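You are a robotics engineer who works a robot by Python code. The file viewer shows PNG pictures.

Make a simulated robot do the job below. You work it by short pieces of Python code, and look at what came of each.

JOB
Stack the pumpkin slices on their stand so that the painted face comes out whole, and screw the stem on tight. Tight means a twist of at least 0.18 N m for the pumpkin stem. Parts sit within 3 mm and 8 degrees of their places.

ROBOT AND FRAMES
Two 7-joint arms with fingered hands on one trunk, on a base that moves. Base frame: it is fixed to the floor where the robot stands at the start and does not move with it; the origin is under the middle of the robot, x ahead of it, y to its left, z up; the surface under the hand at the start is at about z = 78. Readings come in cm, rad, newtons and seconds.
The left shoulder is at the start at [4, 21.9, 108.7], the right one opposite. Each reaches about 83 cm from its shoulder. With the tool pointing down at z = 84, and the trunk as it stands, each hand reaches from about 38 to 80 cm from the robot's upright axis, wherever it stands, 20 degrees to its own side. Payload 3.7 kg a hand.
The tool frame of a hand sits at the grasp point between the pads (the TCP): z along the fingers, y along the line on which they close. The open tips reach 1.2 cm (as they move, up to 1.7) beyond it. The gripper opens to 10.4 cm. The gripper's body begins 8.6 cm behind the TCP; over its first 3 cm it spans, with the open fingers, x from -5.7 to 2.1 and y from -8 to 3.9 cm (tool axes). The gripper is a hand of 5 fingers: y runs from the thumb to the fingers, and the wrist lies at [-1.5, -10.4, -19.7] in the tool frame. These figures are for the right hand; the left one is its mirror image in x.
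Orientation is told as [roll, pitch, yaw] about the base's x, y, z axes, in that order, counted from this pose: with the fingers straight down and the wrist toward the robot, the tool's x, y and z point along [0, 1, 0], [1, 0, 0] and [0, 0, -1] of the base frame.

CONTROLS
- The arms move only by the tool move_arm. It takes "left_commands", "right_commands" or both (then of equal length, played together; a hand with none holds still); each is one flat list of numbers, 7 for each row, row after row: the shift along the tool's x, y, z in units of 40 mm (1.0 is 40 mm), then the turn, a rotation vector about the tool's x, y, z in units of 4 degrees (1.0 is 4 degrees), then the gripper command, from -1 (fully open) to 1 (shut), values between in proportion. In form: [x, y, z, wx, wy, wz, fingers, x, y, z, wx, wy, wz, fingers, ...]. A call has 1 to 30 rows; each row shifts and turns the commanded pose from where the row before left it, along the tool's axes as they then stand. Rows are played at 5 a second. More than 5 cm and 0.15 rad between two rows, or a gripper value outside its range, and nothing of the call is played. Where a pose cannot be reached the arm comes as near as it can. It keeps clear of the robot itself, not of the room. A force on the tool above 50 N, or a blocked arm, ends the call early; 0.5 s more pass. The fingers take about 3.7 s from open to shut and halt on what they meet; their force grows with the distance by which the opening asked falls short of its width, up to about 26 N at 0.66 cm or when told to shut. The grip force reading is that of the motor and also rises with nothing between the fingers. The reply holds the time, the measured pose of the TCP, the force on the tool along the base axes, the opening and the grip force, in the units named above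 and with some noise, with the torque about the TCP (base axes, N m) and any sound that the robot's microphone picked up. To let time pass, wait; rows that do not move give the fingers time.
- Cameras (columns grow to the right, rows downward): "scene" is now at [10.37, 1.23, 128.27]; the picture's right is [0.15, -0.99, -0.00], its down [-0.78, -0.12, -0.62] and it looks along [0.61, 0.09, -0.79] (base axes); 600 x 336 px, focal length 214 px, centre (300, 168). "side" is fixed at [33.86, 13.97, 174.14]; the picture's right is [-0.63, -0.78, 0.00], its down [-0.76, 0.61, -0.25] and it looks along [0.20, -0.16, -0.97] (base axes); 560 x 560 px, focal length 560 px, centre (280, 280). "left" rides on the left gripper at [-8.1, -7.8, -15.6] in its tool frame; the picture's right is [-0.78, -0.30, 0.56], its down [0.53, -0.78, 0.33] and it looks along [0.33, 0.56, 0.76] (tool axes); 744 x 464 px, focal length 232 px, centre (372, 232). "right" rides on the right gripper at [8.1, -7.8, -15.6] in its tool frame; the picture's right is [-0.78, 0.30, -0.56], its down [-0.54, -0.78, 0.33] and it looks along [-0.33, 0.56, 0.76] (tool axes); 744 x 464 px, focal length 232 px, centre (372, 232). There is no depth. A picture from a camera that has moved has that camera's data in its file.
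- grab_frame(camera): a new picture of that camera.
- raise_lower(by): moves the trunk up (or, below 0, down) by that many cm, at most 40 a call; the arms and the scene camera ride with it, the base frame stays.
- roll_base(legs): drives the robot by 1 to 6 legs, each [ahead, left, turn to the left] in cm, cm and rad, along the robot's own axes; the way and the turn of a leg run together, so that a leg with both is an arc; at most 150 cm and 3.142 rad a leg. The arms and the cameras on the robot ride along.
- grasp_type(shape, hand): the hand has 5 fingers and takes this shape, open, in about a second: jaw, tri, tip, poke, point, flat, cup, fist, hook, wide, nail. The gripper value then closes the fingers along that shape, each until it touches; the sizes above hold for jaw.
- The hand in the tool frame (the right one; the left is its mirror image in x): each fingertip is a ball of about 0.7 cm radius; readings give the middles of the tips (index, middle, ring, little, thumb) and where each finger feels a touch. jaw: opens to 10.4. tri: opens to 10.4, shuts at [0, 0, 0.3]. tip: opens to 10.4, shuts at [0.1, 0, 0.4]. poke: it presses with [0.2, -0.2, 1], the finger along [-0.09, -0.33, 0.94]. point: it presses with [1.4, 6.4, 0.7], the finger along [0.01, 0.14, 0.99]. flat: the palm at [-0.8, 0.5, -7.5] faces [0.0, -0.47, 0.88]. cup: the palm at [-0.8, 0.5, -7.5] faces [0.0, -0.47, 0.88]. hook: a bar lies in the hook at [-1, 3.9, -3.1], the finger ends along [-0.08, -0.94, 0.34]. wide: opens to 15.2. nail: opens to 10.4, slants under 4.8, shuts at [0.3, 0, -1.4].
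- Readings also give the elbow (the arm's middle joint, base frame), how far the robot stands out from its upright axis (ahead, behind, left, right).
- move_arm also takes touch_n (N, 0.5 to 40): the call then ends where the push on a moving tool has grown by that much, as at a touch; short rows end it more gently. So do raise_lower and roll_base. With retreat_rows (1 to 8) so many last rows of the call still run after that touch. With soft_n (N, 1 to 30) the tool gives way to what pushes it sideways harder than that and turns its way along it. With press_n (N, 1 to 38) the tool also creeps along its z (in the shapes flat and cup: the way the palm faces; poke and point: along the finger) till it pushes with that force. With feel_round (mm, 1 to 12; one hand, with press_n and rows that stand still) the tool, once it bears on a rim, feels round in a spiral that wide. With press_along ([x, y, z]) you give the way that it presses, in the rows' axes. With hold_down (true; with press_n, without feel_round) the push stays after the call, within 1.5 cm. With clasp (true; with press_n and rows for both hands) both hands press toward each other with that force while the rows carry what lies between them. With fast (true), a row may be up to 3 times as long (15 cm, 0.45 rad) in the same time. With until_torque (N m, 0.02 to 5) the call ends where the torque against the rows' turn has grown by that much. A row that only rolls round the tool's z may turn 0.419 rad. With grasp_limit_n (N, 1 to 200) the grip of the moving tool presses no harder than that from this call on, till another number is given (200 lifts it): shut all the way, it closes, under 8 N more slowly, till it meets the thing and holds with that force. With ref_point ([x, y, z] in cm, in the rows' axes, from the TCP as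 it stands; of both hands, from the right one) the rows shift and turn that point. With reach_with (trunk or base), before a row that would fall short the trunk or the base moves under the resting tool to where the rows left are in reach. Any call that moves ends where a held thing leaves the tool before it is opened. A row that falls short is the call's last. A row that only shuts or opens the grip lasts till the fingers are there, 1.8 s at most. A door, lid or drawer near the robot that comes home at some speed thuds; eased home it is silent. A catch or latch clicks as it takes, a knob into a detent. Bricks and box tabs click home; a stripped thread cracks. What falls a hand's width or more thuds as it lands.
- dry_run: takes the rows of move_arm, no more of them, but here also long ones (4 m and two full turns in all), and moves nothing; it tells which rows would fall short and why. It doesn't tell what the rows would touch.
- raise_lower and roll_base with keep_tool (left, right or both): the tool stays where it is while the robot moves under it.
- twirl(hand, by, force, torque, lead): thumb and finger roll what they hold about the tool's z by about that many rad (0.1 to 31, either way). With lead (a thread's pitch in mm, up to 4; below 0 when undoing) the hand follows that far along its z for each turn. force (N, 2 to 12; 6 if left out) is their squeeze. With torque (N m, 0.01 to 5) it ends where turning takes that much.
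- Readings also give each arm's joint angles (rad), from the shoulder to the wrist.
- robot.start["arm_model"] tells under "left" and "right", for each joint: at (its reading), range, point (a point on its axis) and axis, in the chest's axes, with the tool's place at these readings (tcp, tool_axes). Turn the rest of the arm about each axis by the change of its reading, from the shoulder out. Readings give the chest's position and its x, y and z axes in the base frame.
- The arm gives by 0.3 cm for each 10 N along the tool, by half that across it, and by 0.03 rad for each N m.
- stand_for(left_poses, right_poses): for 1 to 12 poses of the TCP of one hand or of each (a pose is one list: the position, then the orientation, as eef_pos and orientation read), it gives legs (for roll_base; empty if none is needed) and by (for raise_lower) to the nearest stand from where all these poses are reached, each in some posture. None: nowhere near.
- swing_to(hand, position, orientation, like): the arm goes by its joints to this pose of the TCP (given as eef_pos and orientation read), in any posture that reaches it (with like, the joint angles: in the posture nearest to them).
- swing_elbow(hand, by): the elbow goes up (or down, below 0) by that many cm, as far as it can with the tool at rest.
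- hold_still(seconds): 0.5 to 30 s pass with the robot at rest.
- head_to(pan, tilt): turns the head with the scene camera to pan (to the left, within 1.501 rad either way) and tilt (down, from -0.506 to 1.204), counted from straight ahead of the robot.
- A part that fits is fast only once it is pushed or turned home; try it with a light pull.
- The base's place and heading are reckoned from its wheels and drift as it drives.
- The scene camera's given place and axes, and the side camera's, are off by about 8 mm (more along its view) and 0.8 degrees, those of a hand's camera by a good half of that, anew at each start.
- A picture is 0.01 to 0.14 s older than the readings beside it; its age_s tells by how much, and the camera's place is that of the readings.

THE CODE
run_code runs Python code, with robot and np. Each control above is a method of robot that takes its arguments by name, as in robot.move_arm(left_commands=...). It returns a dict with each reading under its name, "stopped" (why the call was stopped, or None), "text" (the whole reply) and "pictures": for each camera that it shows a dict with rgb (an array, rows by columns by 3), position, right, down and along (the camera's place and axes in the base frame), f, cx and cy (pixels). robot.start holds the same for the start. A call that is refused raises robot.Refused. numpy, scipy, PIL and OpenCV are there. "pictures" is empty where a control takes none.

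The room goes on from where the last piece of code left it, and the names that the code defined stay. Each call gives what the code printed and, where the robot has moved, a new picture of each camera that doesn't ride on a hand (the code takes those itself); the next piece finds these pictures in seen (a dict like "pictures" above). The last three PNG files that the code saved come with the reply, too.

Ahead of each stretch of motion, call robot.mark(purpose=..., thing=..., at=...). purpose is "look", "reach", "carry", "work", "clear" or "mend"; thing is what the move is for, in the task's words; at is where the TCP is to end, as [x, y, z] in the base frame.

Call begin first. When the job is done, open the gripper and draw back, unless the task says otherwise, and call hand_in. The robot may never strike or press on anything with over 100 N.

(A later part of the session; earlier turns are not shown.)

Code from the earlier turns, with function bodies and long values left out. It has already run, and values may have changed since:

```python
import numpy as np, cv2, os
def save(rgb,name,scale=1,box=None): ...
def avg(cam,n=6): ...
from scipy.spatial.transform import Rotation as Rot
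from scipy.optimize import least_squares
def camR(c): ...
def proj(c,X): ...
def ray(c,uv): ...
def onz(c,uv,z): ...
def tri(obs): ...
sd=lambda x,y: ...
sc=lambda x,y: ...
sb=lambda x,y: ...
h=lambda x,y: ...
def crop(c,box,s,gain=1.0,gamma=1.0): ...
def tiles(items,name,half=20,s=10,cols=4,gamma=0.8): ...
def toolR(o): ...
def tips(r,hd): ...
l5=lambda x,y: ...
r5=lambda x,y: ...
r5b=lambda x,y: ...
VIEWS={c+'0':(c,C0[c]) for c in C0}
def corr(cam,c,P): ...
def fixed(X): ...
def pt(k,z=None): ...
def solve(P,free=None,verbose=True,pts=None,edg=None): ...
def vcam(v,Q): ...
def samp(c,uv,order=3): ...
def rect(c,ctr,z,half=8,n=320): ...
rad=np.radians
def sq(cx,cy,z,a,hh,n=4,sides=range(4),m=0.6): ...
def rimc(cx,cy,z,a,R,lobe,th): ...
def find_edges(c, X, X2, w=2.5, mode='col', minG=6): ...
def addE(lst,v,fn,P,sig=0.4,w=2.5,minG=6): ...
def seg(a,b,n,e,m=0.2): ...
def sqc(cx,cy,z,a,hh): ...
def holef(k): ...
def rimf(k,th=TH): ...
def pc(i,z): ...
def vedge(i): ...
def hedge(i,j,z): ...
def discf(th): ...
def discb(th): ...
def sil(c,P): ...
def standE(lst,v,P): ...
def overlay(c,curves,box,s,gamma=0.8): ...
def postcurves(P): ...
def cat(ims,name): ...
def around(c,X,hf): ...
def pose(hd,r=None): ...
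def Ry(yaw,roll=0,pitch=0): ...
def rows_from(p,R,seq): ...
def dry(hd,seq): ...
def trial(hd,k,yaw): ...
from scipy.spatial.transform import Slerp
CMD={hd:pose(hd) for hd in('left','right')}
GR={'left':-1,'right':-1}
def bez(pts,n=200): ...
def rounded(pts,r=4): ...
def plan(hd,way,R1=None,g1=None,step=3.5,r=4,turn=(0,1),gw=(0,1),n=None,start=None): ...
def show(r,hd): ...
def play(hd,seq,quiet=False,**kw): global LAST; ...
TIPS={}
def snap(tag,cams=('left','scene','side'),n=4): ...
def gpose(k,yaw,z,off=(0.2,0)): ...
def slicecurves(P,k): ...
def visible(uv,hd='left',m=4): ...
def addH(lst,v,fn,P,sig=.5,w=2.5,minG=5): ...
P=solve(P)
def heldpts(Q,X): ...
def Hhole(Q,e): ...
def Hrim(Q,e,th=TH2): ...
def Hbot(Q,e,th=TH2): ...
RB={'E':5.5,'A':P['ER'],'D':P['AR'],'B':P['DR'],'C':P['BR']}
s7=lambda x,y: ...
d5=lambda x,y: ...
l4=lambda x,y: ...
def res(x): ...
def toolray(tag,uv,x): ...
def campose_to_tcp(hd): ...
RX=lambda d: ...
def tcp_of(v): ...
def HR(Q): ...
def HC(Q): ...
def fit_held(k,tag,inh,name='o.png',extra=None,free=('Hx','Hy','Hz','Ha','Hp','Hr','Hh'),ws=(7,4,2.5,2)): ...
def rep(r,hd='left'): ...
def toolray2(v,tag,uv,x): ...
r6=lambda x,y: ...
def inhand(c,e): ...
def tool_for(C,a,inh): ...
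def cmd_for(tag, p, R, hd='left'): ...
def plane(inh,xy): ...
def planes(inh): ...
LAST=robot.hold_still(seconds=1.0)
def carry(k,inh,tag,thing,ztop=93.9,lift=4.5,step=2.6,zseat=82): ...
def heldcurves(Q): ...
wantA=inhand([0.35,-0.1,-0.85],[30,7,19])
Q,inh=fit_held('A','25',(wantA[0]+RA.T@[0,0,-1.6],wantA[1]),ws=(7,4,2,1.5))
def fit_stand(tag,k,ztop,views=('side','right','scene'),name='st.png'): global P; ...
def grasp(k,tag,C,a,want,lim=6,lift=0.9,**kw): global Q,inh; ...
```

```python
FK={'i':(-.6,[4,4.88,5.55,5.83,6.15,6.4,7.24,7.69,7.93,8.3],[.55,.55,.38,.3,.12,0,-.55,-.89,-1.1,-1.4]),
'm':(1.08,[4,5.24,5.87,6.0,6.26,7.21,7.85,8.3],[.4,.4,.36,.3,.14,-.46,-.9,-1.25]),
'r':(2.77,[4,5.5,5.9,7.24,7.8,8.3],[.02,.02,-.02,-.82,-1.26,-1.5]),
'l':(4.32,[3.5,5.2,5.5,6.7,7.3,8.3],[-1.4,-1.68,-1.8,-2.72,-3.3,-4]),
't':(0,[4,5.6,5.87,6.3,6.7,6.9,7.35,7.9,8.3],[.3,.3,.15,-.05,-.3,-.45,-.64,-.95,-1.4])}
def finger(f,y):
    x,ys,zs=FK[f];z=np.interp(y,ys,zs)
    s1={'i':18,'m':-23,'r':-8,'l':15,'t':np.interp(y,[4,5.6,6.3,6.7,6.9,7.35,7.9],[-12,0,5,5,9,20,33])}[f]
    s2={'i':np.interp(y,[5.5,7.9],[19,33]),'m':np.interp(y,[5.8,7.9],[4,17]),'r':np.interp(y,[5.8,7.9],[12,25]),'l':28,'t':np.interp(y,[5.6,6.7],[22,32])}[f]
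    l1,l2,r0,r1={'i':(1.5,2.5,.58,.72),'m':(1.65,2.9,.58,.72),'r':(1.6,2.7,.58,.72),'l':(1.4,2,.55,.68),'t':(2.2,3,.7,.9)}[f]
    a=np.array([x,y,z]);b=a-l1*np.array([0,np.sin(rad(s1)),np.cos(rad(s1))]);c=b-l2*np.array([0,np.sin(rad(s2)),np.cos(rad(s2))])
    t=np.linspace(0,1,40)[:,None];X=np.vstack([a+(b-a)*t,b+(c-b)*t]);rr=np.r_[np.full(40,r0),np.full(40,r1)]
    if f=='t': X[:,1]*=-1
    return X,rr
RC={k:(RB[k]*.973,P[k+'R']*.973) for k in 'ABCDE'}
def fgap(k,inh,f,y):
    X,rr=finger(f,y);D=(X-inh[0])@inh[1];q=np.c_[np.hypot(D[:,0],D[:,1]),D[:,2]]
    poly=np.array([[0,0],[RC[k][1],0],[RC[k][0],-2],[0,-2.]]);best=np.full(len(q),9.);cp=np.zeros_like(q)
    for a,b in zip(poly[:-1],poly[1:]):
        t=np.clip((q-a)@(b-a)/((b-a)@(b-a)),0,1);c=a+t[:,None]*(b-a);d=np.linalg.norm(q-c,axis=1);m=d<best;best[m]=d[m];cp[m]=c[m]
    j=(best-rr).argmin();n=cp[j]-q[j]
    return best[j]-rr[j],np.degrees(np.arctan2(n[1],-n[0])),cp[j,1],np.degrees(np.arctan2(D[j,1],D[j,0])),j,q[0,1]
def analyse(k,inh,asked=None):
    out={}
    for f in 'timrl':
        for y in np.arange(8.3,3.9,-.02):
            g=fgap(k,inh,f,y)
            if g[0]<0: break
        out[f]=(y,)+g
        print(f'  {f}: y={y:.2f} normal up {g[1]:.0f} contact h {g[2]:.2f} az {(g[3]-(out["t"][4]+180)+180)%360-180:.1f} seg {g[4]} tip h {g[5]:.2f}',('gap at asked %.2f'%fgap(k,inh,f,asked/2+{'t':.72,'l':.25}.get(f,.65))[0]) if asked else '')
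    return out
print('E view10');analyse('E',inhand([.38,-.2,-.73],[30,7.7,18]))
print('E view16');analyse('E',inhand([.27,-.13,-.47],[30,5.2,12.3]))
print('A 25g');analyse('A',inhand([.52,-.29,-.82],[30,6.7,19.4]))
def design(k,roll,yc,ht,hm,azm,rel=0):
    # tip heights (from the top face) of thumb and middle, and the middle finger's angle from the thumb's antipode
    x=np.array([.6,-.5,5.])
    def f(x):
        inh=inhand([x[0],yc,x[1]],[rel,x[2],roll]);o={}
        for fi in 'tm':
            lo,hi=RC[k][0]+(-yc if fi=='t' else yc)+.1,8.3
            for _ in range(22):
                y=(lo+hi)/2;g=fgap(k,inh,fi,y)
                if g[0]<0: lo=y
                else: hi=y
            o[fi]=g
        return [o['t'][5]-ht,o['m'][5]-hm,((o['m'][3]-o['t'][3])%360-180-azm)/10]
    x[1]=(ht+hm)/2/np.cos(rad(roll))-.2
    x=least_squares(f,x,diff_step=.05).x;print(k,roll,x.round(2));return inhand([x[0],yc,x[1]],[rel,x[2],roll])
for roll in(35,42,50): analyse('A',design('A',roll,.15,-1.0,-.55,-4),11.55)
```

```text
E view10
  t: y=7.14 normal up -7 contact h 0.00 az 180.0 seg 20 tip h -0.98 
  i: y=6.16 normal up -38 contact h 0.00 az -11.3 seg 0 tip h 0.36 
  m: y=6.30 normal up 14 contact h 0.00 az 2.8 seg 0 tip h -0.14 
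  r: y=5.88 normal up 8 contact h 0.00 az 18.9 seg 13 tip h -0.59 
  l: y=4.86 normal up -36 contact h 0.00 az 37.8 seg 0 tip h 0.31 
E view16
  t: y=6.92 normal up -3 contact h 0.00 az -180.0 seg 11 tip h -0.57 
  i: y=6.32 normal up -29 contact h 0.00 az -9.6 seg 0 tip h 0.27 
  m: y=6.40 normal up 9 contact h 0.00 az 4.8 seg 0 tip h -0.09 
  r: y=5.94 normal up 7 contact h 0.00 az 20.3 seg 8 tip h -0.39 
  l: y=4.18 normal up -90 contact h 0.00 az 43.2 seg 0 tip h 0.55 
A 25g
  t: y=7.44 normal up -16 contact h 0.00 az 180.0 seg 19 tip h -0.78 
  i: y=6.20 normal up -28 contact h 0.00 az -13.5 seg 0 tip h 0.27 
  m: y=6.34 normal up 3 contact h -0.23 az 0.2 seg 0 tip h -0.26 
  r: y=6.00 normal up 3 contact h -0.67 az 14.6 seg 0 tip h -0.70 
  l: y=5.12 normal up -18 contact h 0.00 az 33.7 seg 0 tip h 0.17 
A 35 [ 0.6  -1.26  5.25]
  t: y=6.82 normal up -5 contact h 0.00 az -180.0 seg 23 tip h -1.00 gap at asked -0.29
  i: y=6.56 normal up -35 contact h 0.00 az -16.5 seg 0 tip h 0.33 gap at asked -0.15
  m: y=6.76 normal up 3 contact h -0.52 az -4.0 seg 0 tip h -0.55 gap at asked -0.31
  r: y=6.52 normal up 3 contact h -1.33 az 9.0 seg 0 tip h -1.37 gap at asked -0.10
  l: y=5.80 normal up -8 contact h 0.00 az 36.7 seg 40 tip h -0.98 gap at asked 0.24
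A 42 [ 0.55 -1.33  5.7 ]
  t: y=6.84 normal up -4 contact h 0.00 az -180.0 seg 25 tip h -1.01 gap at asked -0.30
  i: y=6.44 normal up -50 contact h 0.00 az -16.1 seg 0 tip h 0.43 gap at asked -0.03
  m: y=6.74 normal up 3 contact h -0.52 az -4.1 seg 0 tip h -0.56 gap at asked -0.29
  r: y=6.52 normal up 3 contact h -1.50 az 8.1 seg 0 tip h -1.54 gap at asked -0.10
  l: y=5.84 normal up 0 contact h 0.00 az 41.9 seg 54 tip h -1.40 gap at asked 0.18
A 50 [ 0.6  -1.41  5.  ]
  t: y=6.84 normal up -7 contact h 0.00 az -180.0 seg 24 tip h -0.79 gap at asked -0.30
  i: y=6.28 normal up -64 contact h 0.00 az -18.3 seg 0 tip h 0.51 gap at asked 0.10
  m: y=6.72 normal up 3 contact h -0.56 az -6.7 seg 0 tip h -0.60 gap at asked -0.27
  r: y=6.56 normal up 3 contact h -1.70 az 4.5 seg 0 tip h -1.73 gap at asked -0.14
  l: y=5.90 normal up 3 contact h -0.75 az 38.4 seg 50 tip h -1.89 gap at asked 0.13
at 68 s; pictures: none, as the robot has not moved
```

```python
print('room corner',onz(vcam('scene0',P),(196,183),0),onz(vcam('scene0',P),(165,245),0))
RC={k:(RB[k]*.973-.15,P[k+'R']*.973-.15) for k in 'ABCDE'}
wantA=inhand([0.5,0.1,-1.33],[0,5.6,50]);o=analyse('A',wantA,11.3)
cA=np.array([48.0,11.7,83.52]);aA=rad(-31.5)
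pA,RA=tool_for(cA,aA,wantA);p,R=CMD['left']
pS,RS=tool_for([P['Sx'],P['Sy'],94],P['Sa'],wantA)
print(pA,robot.dry_run(left_commands=rows_from(p,R,[(pA+[0,0,2],RA,-.8),(pA,RA,-.8),(pA+[0,0,5],RA,-.8),(pS+[0,0,1],RS,-.8),(pS-[0,0,10.3],RS,-.8)]))['text'])
```

```text
room corner [84.48004865 85.50442212  0.        ] [40.14799197 83.79285294  0.        ]
  t: y=6.78 normal up -35 contact h 0.00 az -180.0 seg 40 tip h -0.91 gap at asked -0.38
  i: y=6.14 normal up -60 contact h 0.00 az -11.6 seg 0 tip h 0.50 gap at asked 0.12
  m: y=6.50 normal up 3 contact h -0.63 az -0.4 seg 0 tip h -0.66 gap at asked -0.19
  r: y=6.32 normal up 3 contact h -1.77 az 10.9 seg 0 tip h -1.80 gap at asked -0.04
  l: y=5.64 normal up 3 contact h -0.92 az 44.7 seg 48 tip h -2.00 gap at asked 0.27
[47.25413546 10.5852041  83.04060853] every row is in reach
left fingertips at the last pose, as now bent (base frame): [[70.4, 12.1, 83.7], [71.3, 13.4, 82.7], [71.3, 14.8, 81.6], [70.5, 17.0, 81.5], [58.2, 12.5, 82.9]]
at 68 s; pictures: scene, side
```

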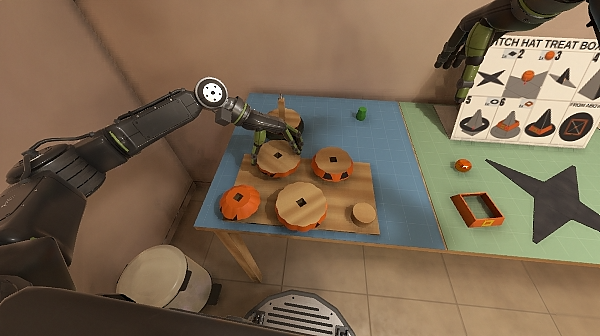

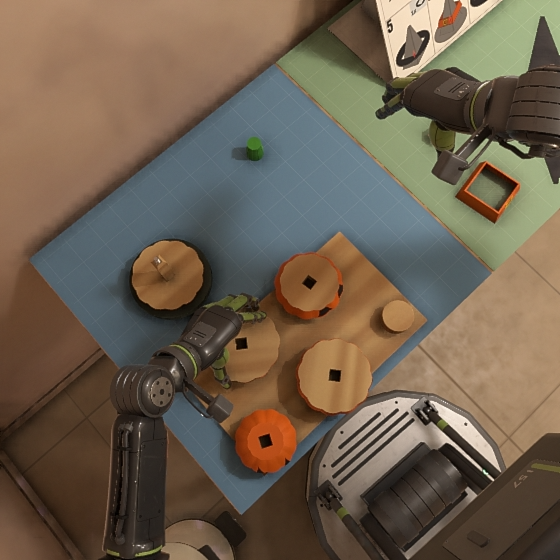

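```python
wantA=inhand([0.55,0.15,-1.2],[0,5.4,49]);o=analyse('A',wantA,11.3)
pA,RA=tool_for(cA,aA,wantA);p,R=CMD['left']
robot.mark(purpose='mend',thing='second pumpkin slice',at=list(pA))
r=play('left',[(p,R,-0.82)]*3,quiet=True);rep(r)
seq=plan('left',[(p+pA)/2+[0,0,3.2],pA+[0,0,0.5]],RA,r=2,turn=(.05,.9))
r=play('left',seq,quiet=True);rep(r);print(r['left_elbow'])
snap('27',('left','right','side'),4);Q,inh=fit_held('A','27',(wantA[0]+RA.T@[0,0,-.5],wantA[1]),ws=(7,4,2,1.5))
o=analyse('A',inh,11.3)
```

```text
t: y=6.62 normal up -4 contact h 0.00 az -180.0 seg 24 tip h -0.84 gap at asked -0.27
  i: y=6.10 normal up -71 contact h 0.00 az -17.2 seg 0 tip h 0.54 gap at asked 0.14
  m: y=6.60 normal up 3 contact h -0.49 az -4.9 seg 0 tip h -0.53 gap at asked -0.27
  r: y=6.40 normal up 3 contact h -1.62 az 6.5 seg 0 tip h -1.66 gap at asked -0.10
  l: y=5.64 normal up 3 contact h -0.78 az 39.6 seg 47 tip h -1.85 gap at asked 0.26
t 70.2 None tcp [47.54, 10.89, 83.66] F [-0.08, 0.03, 0.9] Ftool [-0.4  0.  -0.8] Ttool [ 0.01  0.   -0.  ] gap 13.82 grip 0.1
  tips [[-0.57, 7.57, -0.84], [1.08, 7.7, -0.71], [2.79, 7.76, -1.1], [4.38, 7.13, -3.19], [0.0, -7.74, -0.87]]
  touch None
t 72.4 None tcp [47.04, 10.54, 83.62] F [0.3, -0.4, -0.2] Ftool [0.1 0.4 0.3] Ttool [0.03 0.   0.01] gap 13.82 grip 0.0
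  tips [[-0.57, 7.57, -0.84], [1.08, 7.7, -0.71], [2.79, 7.76, -1.1], [4.38, 7.13, -3.19], [0.0, -7.74, -0.87]]
  touch None
[20.47, 45.72, 95.5]
rms 0.39043251379162025 64
Hx=47.816±0.011, Hy=11.716±0.016, Hz=83.525±0.032, Ha=-0.542±0.006, Hp=-0.002±0.006, Hr=-0.009±0.005, Hh=0.884±0.009
tcp [47.06 10.55 83.74] top centre in tool [ 1.09  0.01 -0.9 ] rel yaw,pitch,roll [ 0.6  4.7 48.2] world [-31.1  -0.1  -0.5] bottom [47.82 11.7  81.52]
  t: y=6.60 normal up -11 contact h 0.00 az -180.0 seg 8 tip h -0.17 gap at asked -0.25
  i: y=3.92 normal up -90 contact h 0.00 az -37.3 seg 0 tip h 0.61 gap at asked 0.66
  m: y=6.52 normal up 3 contact h -0.01 az -13.4 seg 0 tip h -0.04 gap at asked -0.21
  r: y=6.38 normal up 3 contact h -1.09 az -1.6 seg 0 tip h -1.12 gap at asked -0.08
  l: y=5.70 normal up 3 contact h -0.02 az 32.7 seg 51 tip h -1.23 gap at asked 0.21
at 72 s; pictures: scene, side, o.png
```

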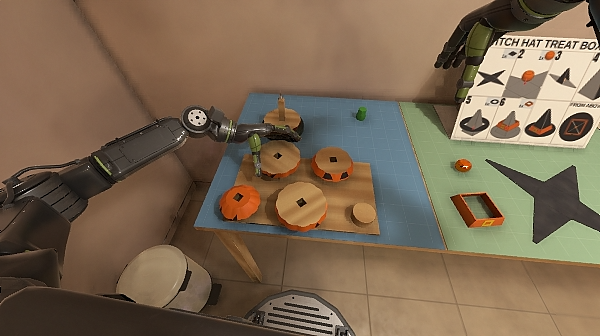

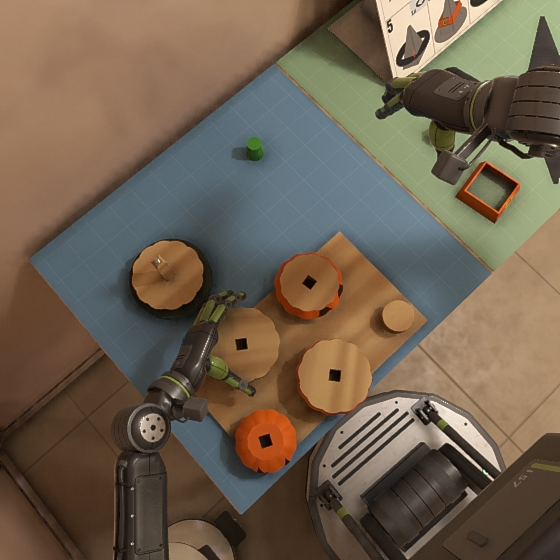

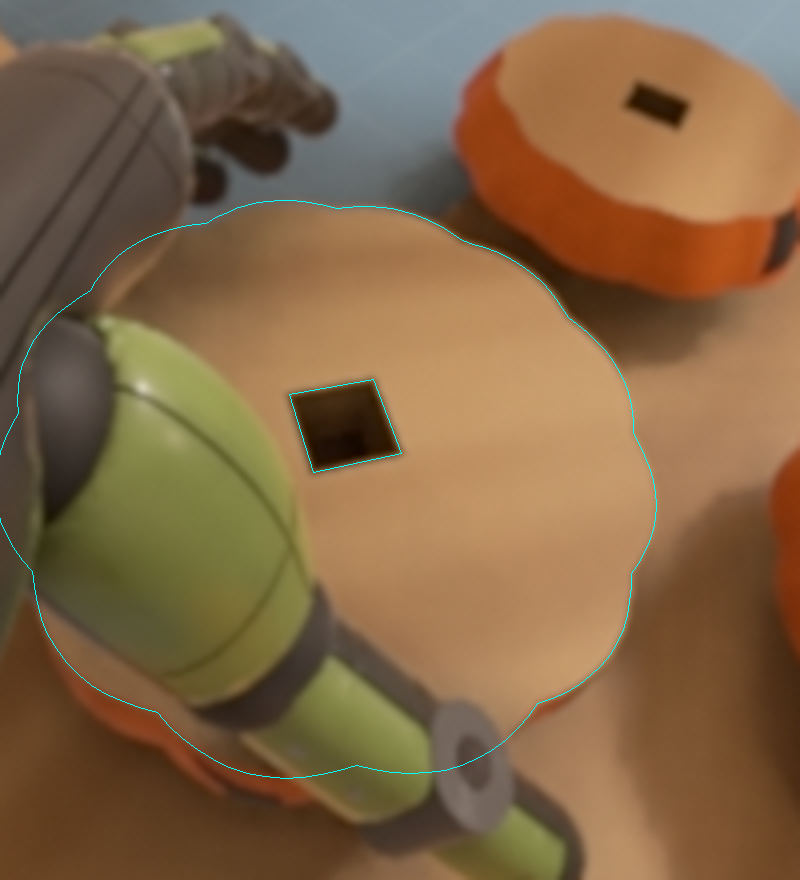

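```python
G=lambda w:1-2*w/15.19
def close_on(k,tag,C,a,want,asked,lim,**kw):
    global Q,inh
    p,R=cmd_for(tag,*tool_for(C,a,want))
    r=play('left',plan('left',[p],R,n=3),quiet=True,touch_n=4)
    if r['stopped']: rep(r);return
    r=play('left',[(p,R,G(asked))]*4,quiet=True,grasp_limit_n=lim);rep(r)
    snap(tag+'g',('left',),3);Q,inh=fit_held(k,tag+'g',want,'g.png',ws=(7,4,2,1.5),**kw);analyse(k,inh,asked);touches(r,inh)
def touches(r,inh):
    for f,t in zip('imrlt',r.get('left_touch') or []):
        if t: d=(np.array(t)-inh[0])@inh[1];print(f'  touch {f}: r={np.hypot(*d[:2]):.2f} h={d[2]:.2f} az={np.degrees(np.arctan2(d[1],d[0])):.0f}')
close_on('A','27',HC(Q),Q['Ha'],wantA,11.3,12)
```

```text
t 75.8 None tcp [47.33, 10.66, 83.12] F [-0.48, 0.64, 1.15] Ftool [-0.7 -0.6 -1. ] Ttool [-0.06 -0.04  0.03] gap 11.52 grip 11.0
  tips [[-0.68, 6.06, 0.1], [1.08, 6.81, 0.02], [2.82, 6.44, -0.17], [4.31, 5.85, -1.92], [-0.19, -6.44, -0.1]]
  touch [[-0.29, 5.93, 0.46], [1.08, 6.17, -0.12], [2.53, 6.01, -0.2], [4.23, 4.26, -3.55], [-0.2, -5.8, -0.51]]
rms 0.2956492514951481 68
Hx=47.796±0.009, Hy=10.987±0.021, Hz=83.661±0.030, Ha=-0.456±0.006, Hp=0.005±0.005, Hr=0.003±0.004, Hh=0.884±0.005
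tcp [47.1  10.61 83.26] top centre in tool [ 0.17  0.43 -0.76] rel yaw,pitch,roll [ 5.   5.8 49.1] world [-26.1   0.3   0.1] bottom [47.79 10.99 81.66]
  t: y=6.36 normal up -31 contact h 0.00 az -180.0 seg 40 tip h -0.99 gap at asked 0.00
  i: y=6.12 normal up -90 contact h 0.00 az -3.0 seg 0 tip h 0.57 gap at asked 0.07
  m: y=6.92 normal up 3 contact h -0.31 az 10.9 seg 0 tip h -0.34 gap at asked -0.58
  r: y=6.56 normal up 3 contact h -1.53 az 21.7 seg 0 tip h -1.56 gap at asked -0.27
  l: y=5.58 normal up 3 contact h -1.85 az 42.3 seg 0 tip h -1.88 gap at asked 0.33
  touch i: r=5.65 h=0.11 az=-18
  touch m: r=5.82 h=-0.52 az=-4
  touch r: r=5.87 h=-1.57 az=6
  touch l: r=6.18 h=-0.85 az=45
  touch t: r=6.23 h=-0.51 az=179
at 76 s; pictures: scene, side, g.png
```

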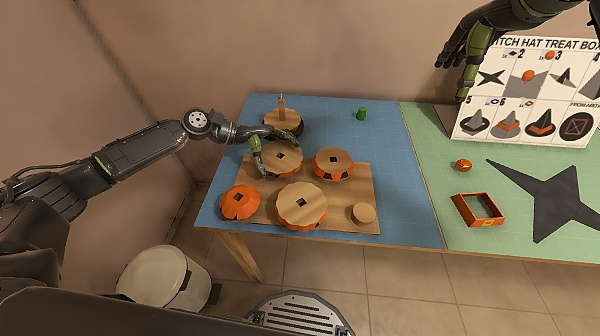

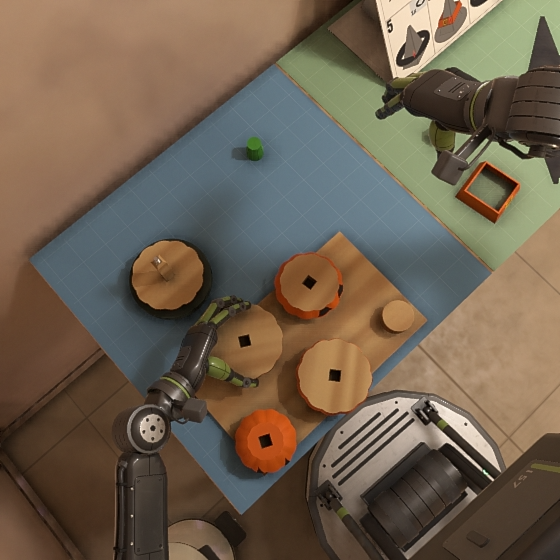

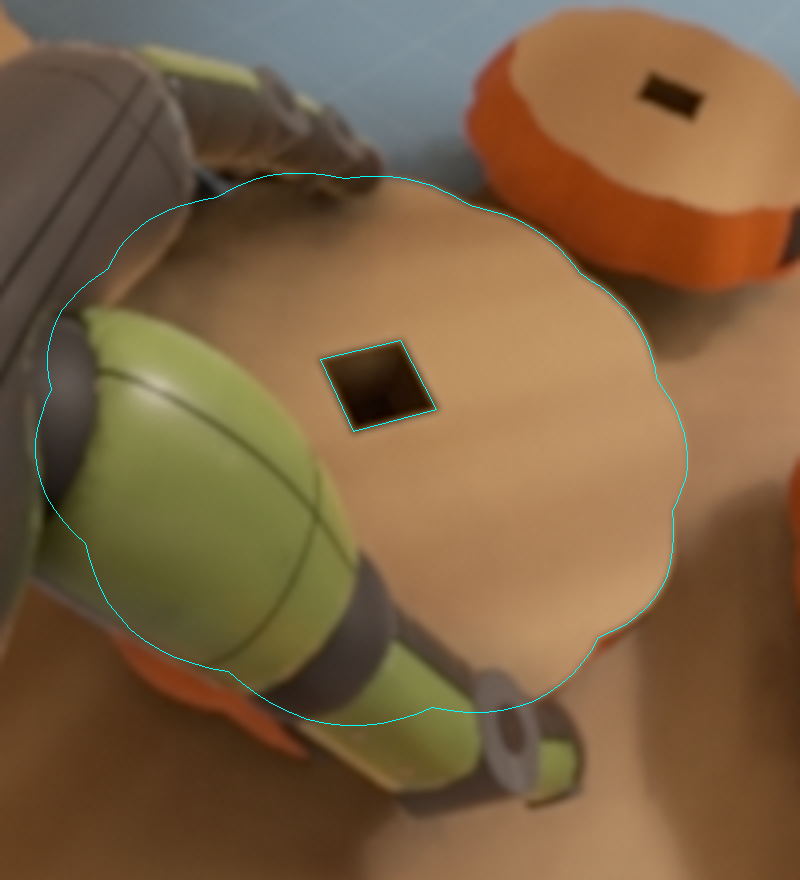

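```python
def testlift(k,tag,dz=0.7,**kw):
    global Q,inh
    p,R=CMD['left'];seq=plan('left',[p+[0,0,dz]],n=4);seq+=[seq[-1]]*2
    r=play('left',seq,quiet=True);rep(r)
    snap(tag,('left',),3);Q,inh=fit_held(k,tag,inh,ws=(7,4,2,1.5),**kw);touches(r,inh)
testlift('A','28')
```

```text
t 77.4 None tcp [47.36, 10.69, 83.5] F [-0.07, 0.06, -1.1] Ftool [ 0.8 -0.2  0.7] Ttool [ 0.01  0.04 -0.01] gap 11.67 grip 12.3
  tips [[-0.64, 6.0, 0.08], [1.13, 6.96, -0.22], [2.82, 6.44, -0.17], [4.27, 5.73, -1.95], [-0.08, -6.31, -0.11]]
  touch [[-0.27, 5.93, 0.33], [1.06, 6.39, -0.08], [2.62, 6.07, -0.21], [4.21, 4.31, -3.39], [0.02, -5.71, -0.46]]
rms 0.3095459054727202 68
Hx=47.877±0.009, Hy=10.987±0.022, Hz=84.058±0.031, Ha=-0.460±0.006, Hp=-0.016±0.005, Hr=0.015±0.004, Hh=0.880±0.006
tcp [47.13 10.62 83.75] top centre in tool [ 0.25  0.48 -0.71] rel yaw,pitch,roll [ 4.7  5.1 50.4] world [-26.4  -0.9   0.9] bottom [47.91 11.02 82.06]
  touch i: r=5.56 h=0.23 az=-16
  touch m: r=5.97 h=-0.49 az=-4
  touch r: r=5.86 h=-1.64 az=6
  touch l: r=6.04 h=-0.99 az=45
  touch t: r=6.18 h=-0.52 az=178
at 77 s; pictures: scene, side, o.png
```

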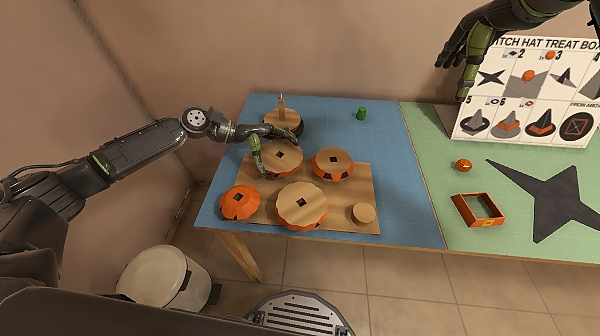

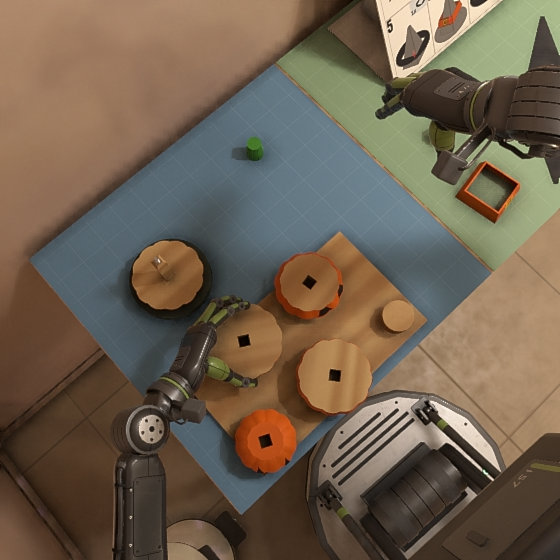

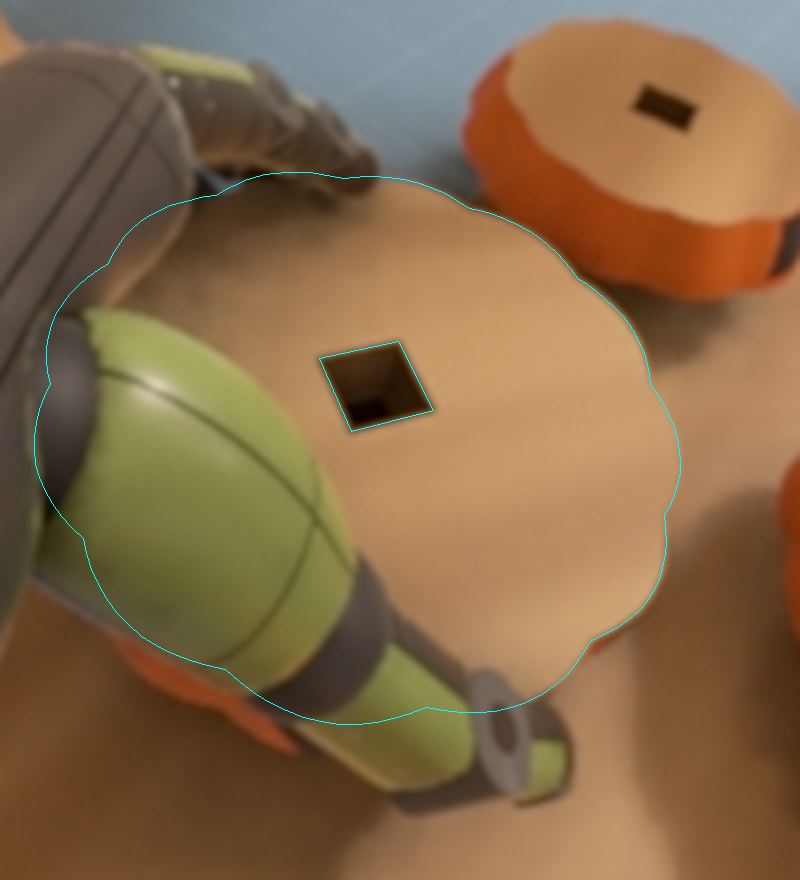

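```python
def carry(inh,thing,ztop=93.9,lift=4.5,step=2.6,zseat=82,before=13,over=1.6):
    S=np.array([P['Sx'],P['Sy']])
    p1,R1=tool_for([*S,ztop],P['Sa'],inh);p0=CMD['left'][0];p1=p1+[0.1,0,0]
    d=(p1-p0);d[2]=0;L=np.linalg.norm(d);d/=L
    seq=plan('left',[p0+[0,0,lift],p1-d*before+[0,0,over],p1-d*2+[0,0,over*.6],p1],R1,r=[3,4,2],turn=(.15,.92),step=step)
    t=robot.dry_run(left_commands=rows_from(*CMD['left'],seq+[(p1+[0,0,zseat-ztop],R1,0)]))['text'];print(p1.round(2),len(seq),t)
    if not t.startswith('every'): return
    robot.mark(purpose='carry',thing=thing,at=list(p1+[0,0,zseat-ztop]))
    r=play('left',seq,quiet=True);rep(r);return r
def check_over(k,tag,**kw):
    global Q,inh
    snap(tag,('left','right','side','scene'),4)
    Q,inh=fit_held(k,tag,inh,ws=(7,4,2,1.5),**kw);touches(LAST,inh);print('post',P['Sx'],P['Sy'],np.degrees(P['Sa']))
    overlay(vcam('right'+tag,P),heldcurves(Q)+postcurves(P),(0,0,230,190),4).save('r.png')
    cat([overlay(vcam('side'+tag,P),heldcurves(Q)+postcurves(P),(100,205,230,335),5),overlay(vcam('scene'+tag,P),heldcurves(Q)[2:]+postcurves(P)[-2:],(245,60,325,150),8)],'s.png')
r=carry(inh,'second pumpkin slice',lift=7,zseat=83.8)
check_over('A','29')
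```

```text
[65.02 13.44 93.6 ] 14 every row is in reach
left fingertips at the last pose, as now bent (base frame): [[71.0, 12.7, 84.4], [72.0, 13.9, 83.3], [71.7, 15.1, 82.0], [70.9, 17.4, 81.9], [58.7, 13.4, 83.0]]
t 81.4 None tcp [65.07, 13.34, 93.64] F [0.2, -1.0, -1.5] Ftool [0.5 0.1 1.7] Ttool [ 0.05 -0.02 -0.01] gap 11.58 grip 12.1
  tips [[-0.6, 5.81, 0.1], [1.12, 6.76, 0.01], [2.72, 6.35, -0.04], [4.27, 5.56, -1.92], [-0.1, -6.36, -0.13]]
  touch [[-0.18, 5.86, 0.48], [1.06, 6.31, -0.08], [2.63, 6.07, -0.16], [4.22, 4.2, -3.2], [-0.13, -5.79, -0.44]]
rms 0.31933395308334583 69
Hx=65.158±0.017, Hy=13.991±0.017, Hz=93.764±0.032, Ha=0.083±0.006, Hp=-0.007±0.004, Hr=0.007±0.004, Hh=0.902±0.006
tcp [64.82 13.43 93.6 ] top centre in tool [ 0.26  0.34 -0.52] rel yaw,pitch,roll [ 5.5  4.4 50.6] world [ 4.8 -0.4  0.4] bottom [65.17 14.01 91.76]
  touch i: r=5.63 h=0.13 az=-16
  touch m: r=6.02 h=-0.44 az=-4
  touch r: r=6.00 h=-1.62 az=6
  touch l: r=6.05 h=-1.06 az=44
  touch t: r=6.14 h=-0.22 az=177
post 65.39 14.14 3.9
at 81 s; pictures: scene, side, o.png, r.png, s.png
```

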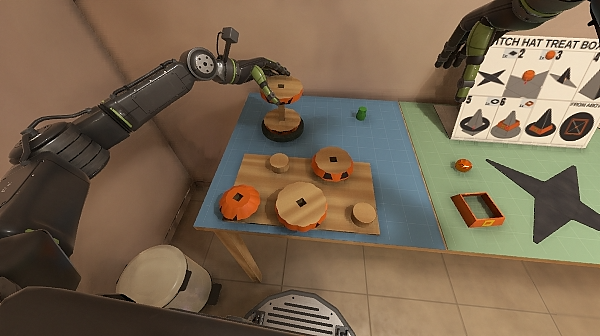

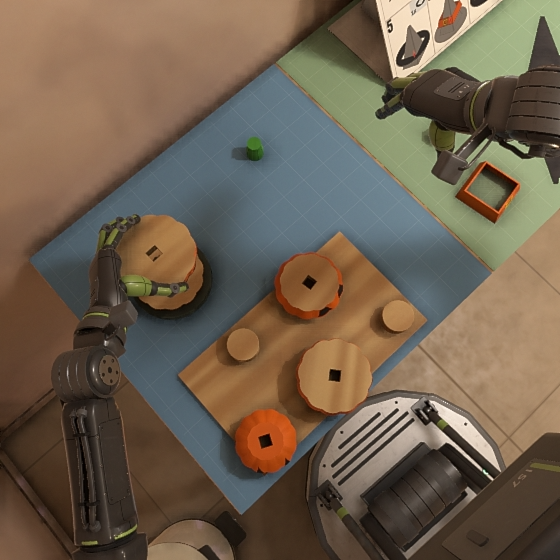

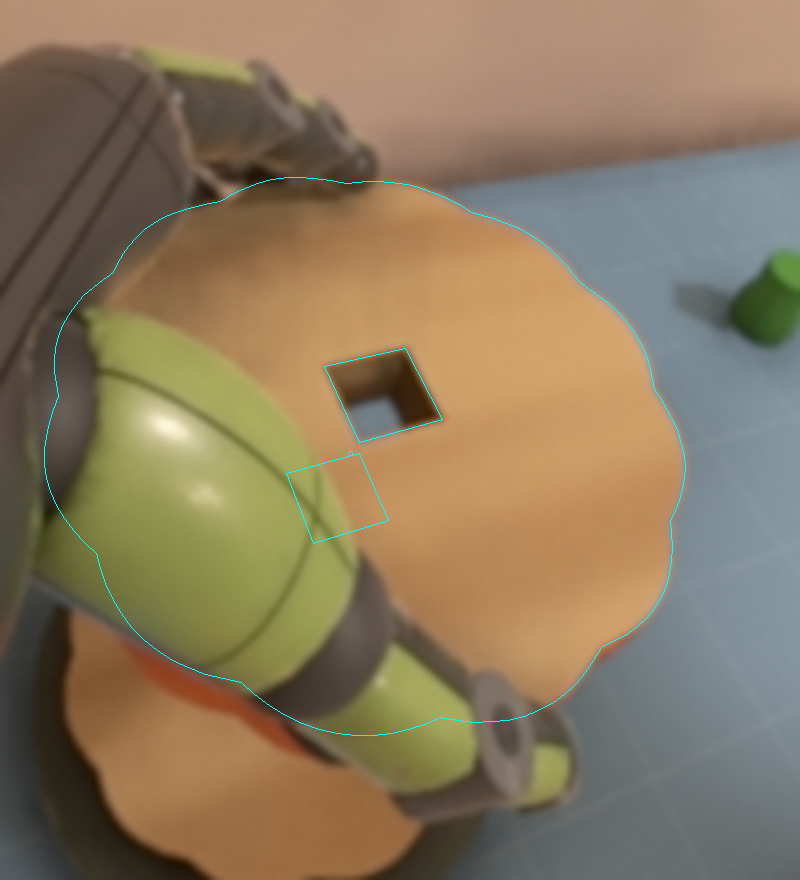

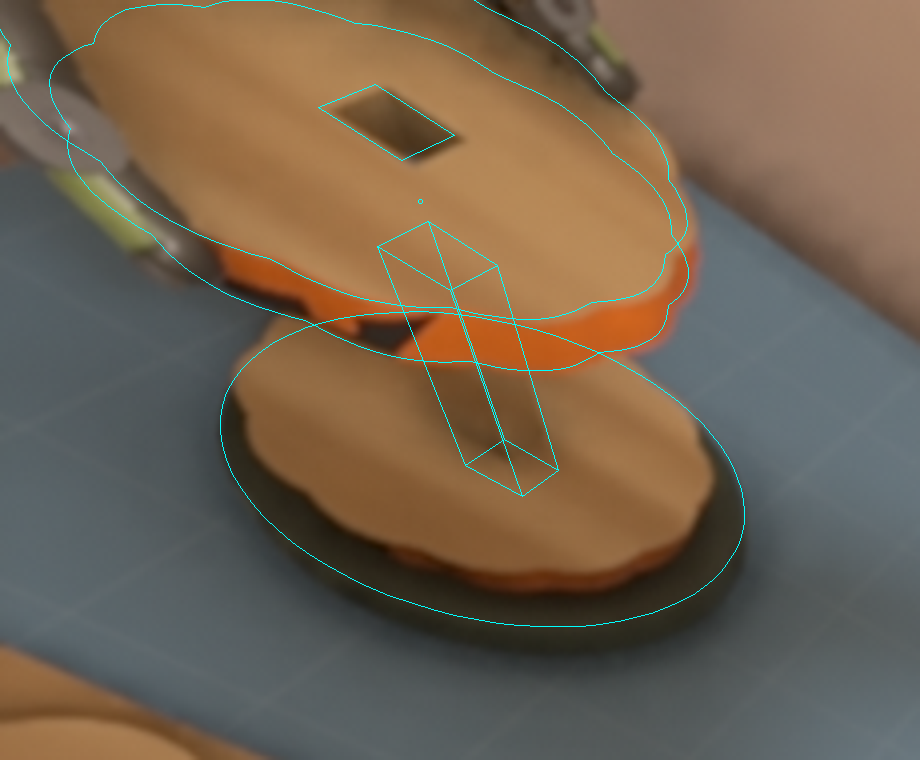

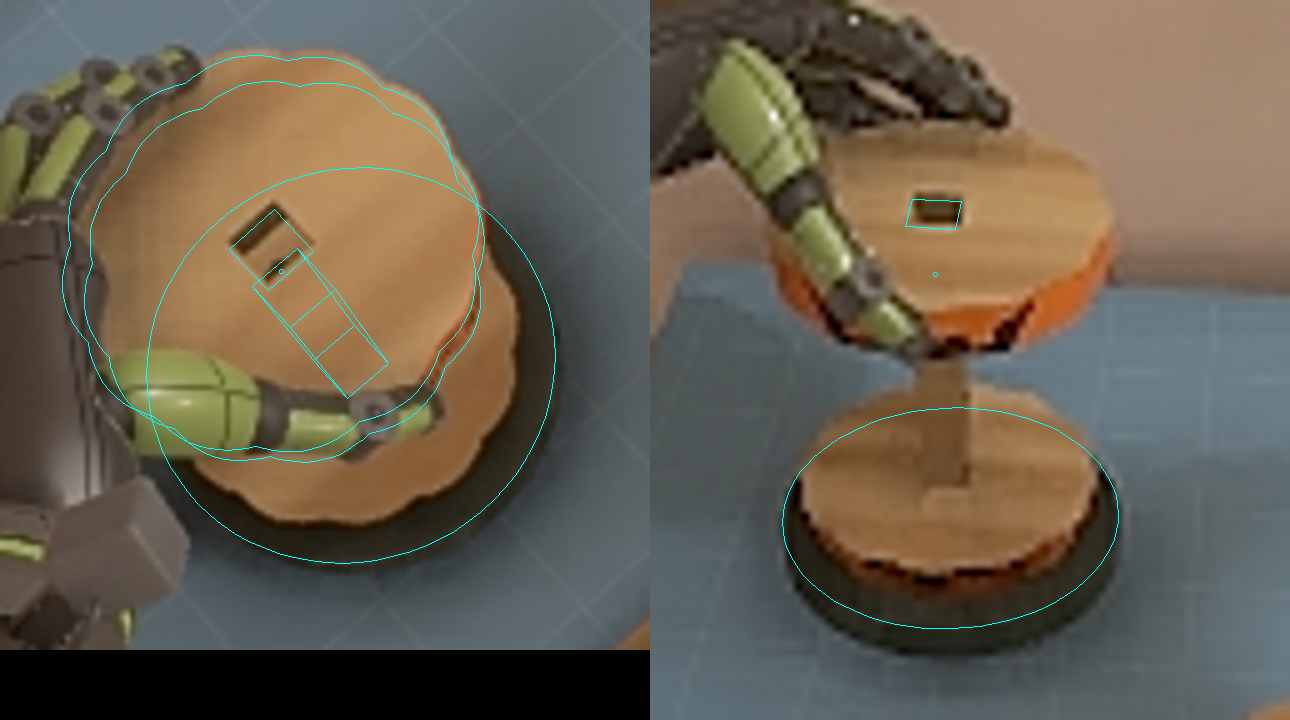

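```python
def refine(tag,Q,k):
    Q=dict(Q);Q['Hh']=.9
    for w in(4,2.5,2):
        L=[]
        for c in('side','right','scene'):
            addE(L,c+tag,Hhole,Q,.3,w)
            if k!='C': addE(L,c+tag,Hrim,Q,.7,w)
        Q=solve(Q,['Hx','Hy','Hz'],w==2,[],L)
    return Q
def lower(k,tag,zseat,touch=5,extra=0.1):
    Q2=refine(tag,Q,k);b=heldpts(Q2,np.array([0,0,-1.5]))
    p,R=CMD['left'];dR=Rot.from_euler('z',P['Sa']).as_matrix()@HR(Q2).T;c=p+(b-tcp_of('left'+tag)[0])
    d=np.array([P['Sx']-b[0],P['Sy']-b[1],0]);p1=c+d+dR@(p-c);dz=zseat-Q2['Hz']-extra;print('shift',d.round(2),'down',round(dz,2))
    n=int(np.ceil(-dz/.48));sl=Slerp([0,1],Rot.from_matrix([R,dR@R]))
    seq=[(p+(p1-p)*min(1,i/3)+[0,0,dz*i/n],sl(min(1,i/3)).as_matrix(),GR['left']) for i in range(1,n+1)]
    r=play('left',seq,quiet=True,touch_n=touch);rep(r);return r
r=lower('A','29',83.78)
snap('30',('left','right'),3);Q,inh=fit_held('A','30',inh,ws=(7,4,2,1.5));touches(r,inh)
overlay(vcam('right30',P),[],(0,0,230,190),4).save('r.png')
```

```text
rms 0.9551627082427585 310
Hx=65.347±0.014, Hy=13.846±0.012, Hz=93.726±0.017
shift [0.03 0.28 0.  ] down -10.05
t 86.1 None tcp [65.15, 13.61, 83.63] F [0.3, 1.2, 1.6] Ftool [-0.4  0.4 -1.9] Ttool [-0.12 -0.    0.08] gap 11.54 grip 10.2
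  tips [[-0.7, 5.84, 0.26], [1.12, 6.76, 0.01], [2.82, 6.36, -0.19], [4.32, 5.53, -1.8], [-0.19, -6.35, -0.13]]
  touch [[-0.18, 5.77, 0.53], [1.1, 6.23, -0.06], [2.65, 5.98, -0.1], [4.15, 4.15, -3.2], [-0.17, -5.83, -0.44]]
rms 0.9303659578582637 53
Hx=65.443±0.019, Hy=14.167±0.026, Hz=84.056±0.038, Ha=0.079±0.007, Hp=-0.009±0.006, Hr=0.037±0.005, Hh=1.063±0.010
tcp [65.08 13.68 83.59] top centre in tool [-0.02  0.38 -0.66] rel yaw,pitch,roll [ 6.   4.5 52.7] world [ 4.5 -0.5  2.1] bottom [65.46 14.24 82.06]
  touch i: r=5.52 h=-0.16 az=-17
  touch m: r=5.93 h=-0.79 az=-4
  touch r: r=5.89 h=-2.01 az=5
  touch l: r=5.98 h=-1.47 az=43
  touch t: r=6.20 h=-0.50 az=177
at 86 s; pictures: scene, side, o.png, r.png
```

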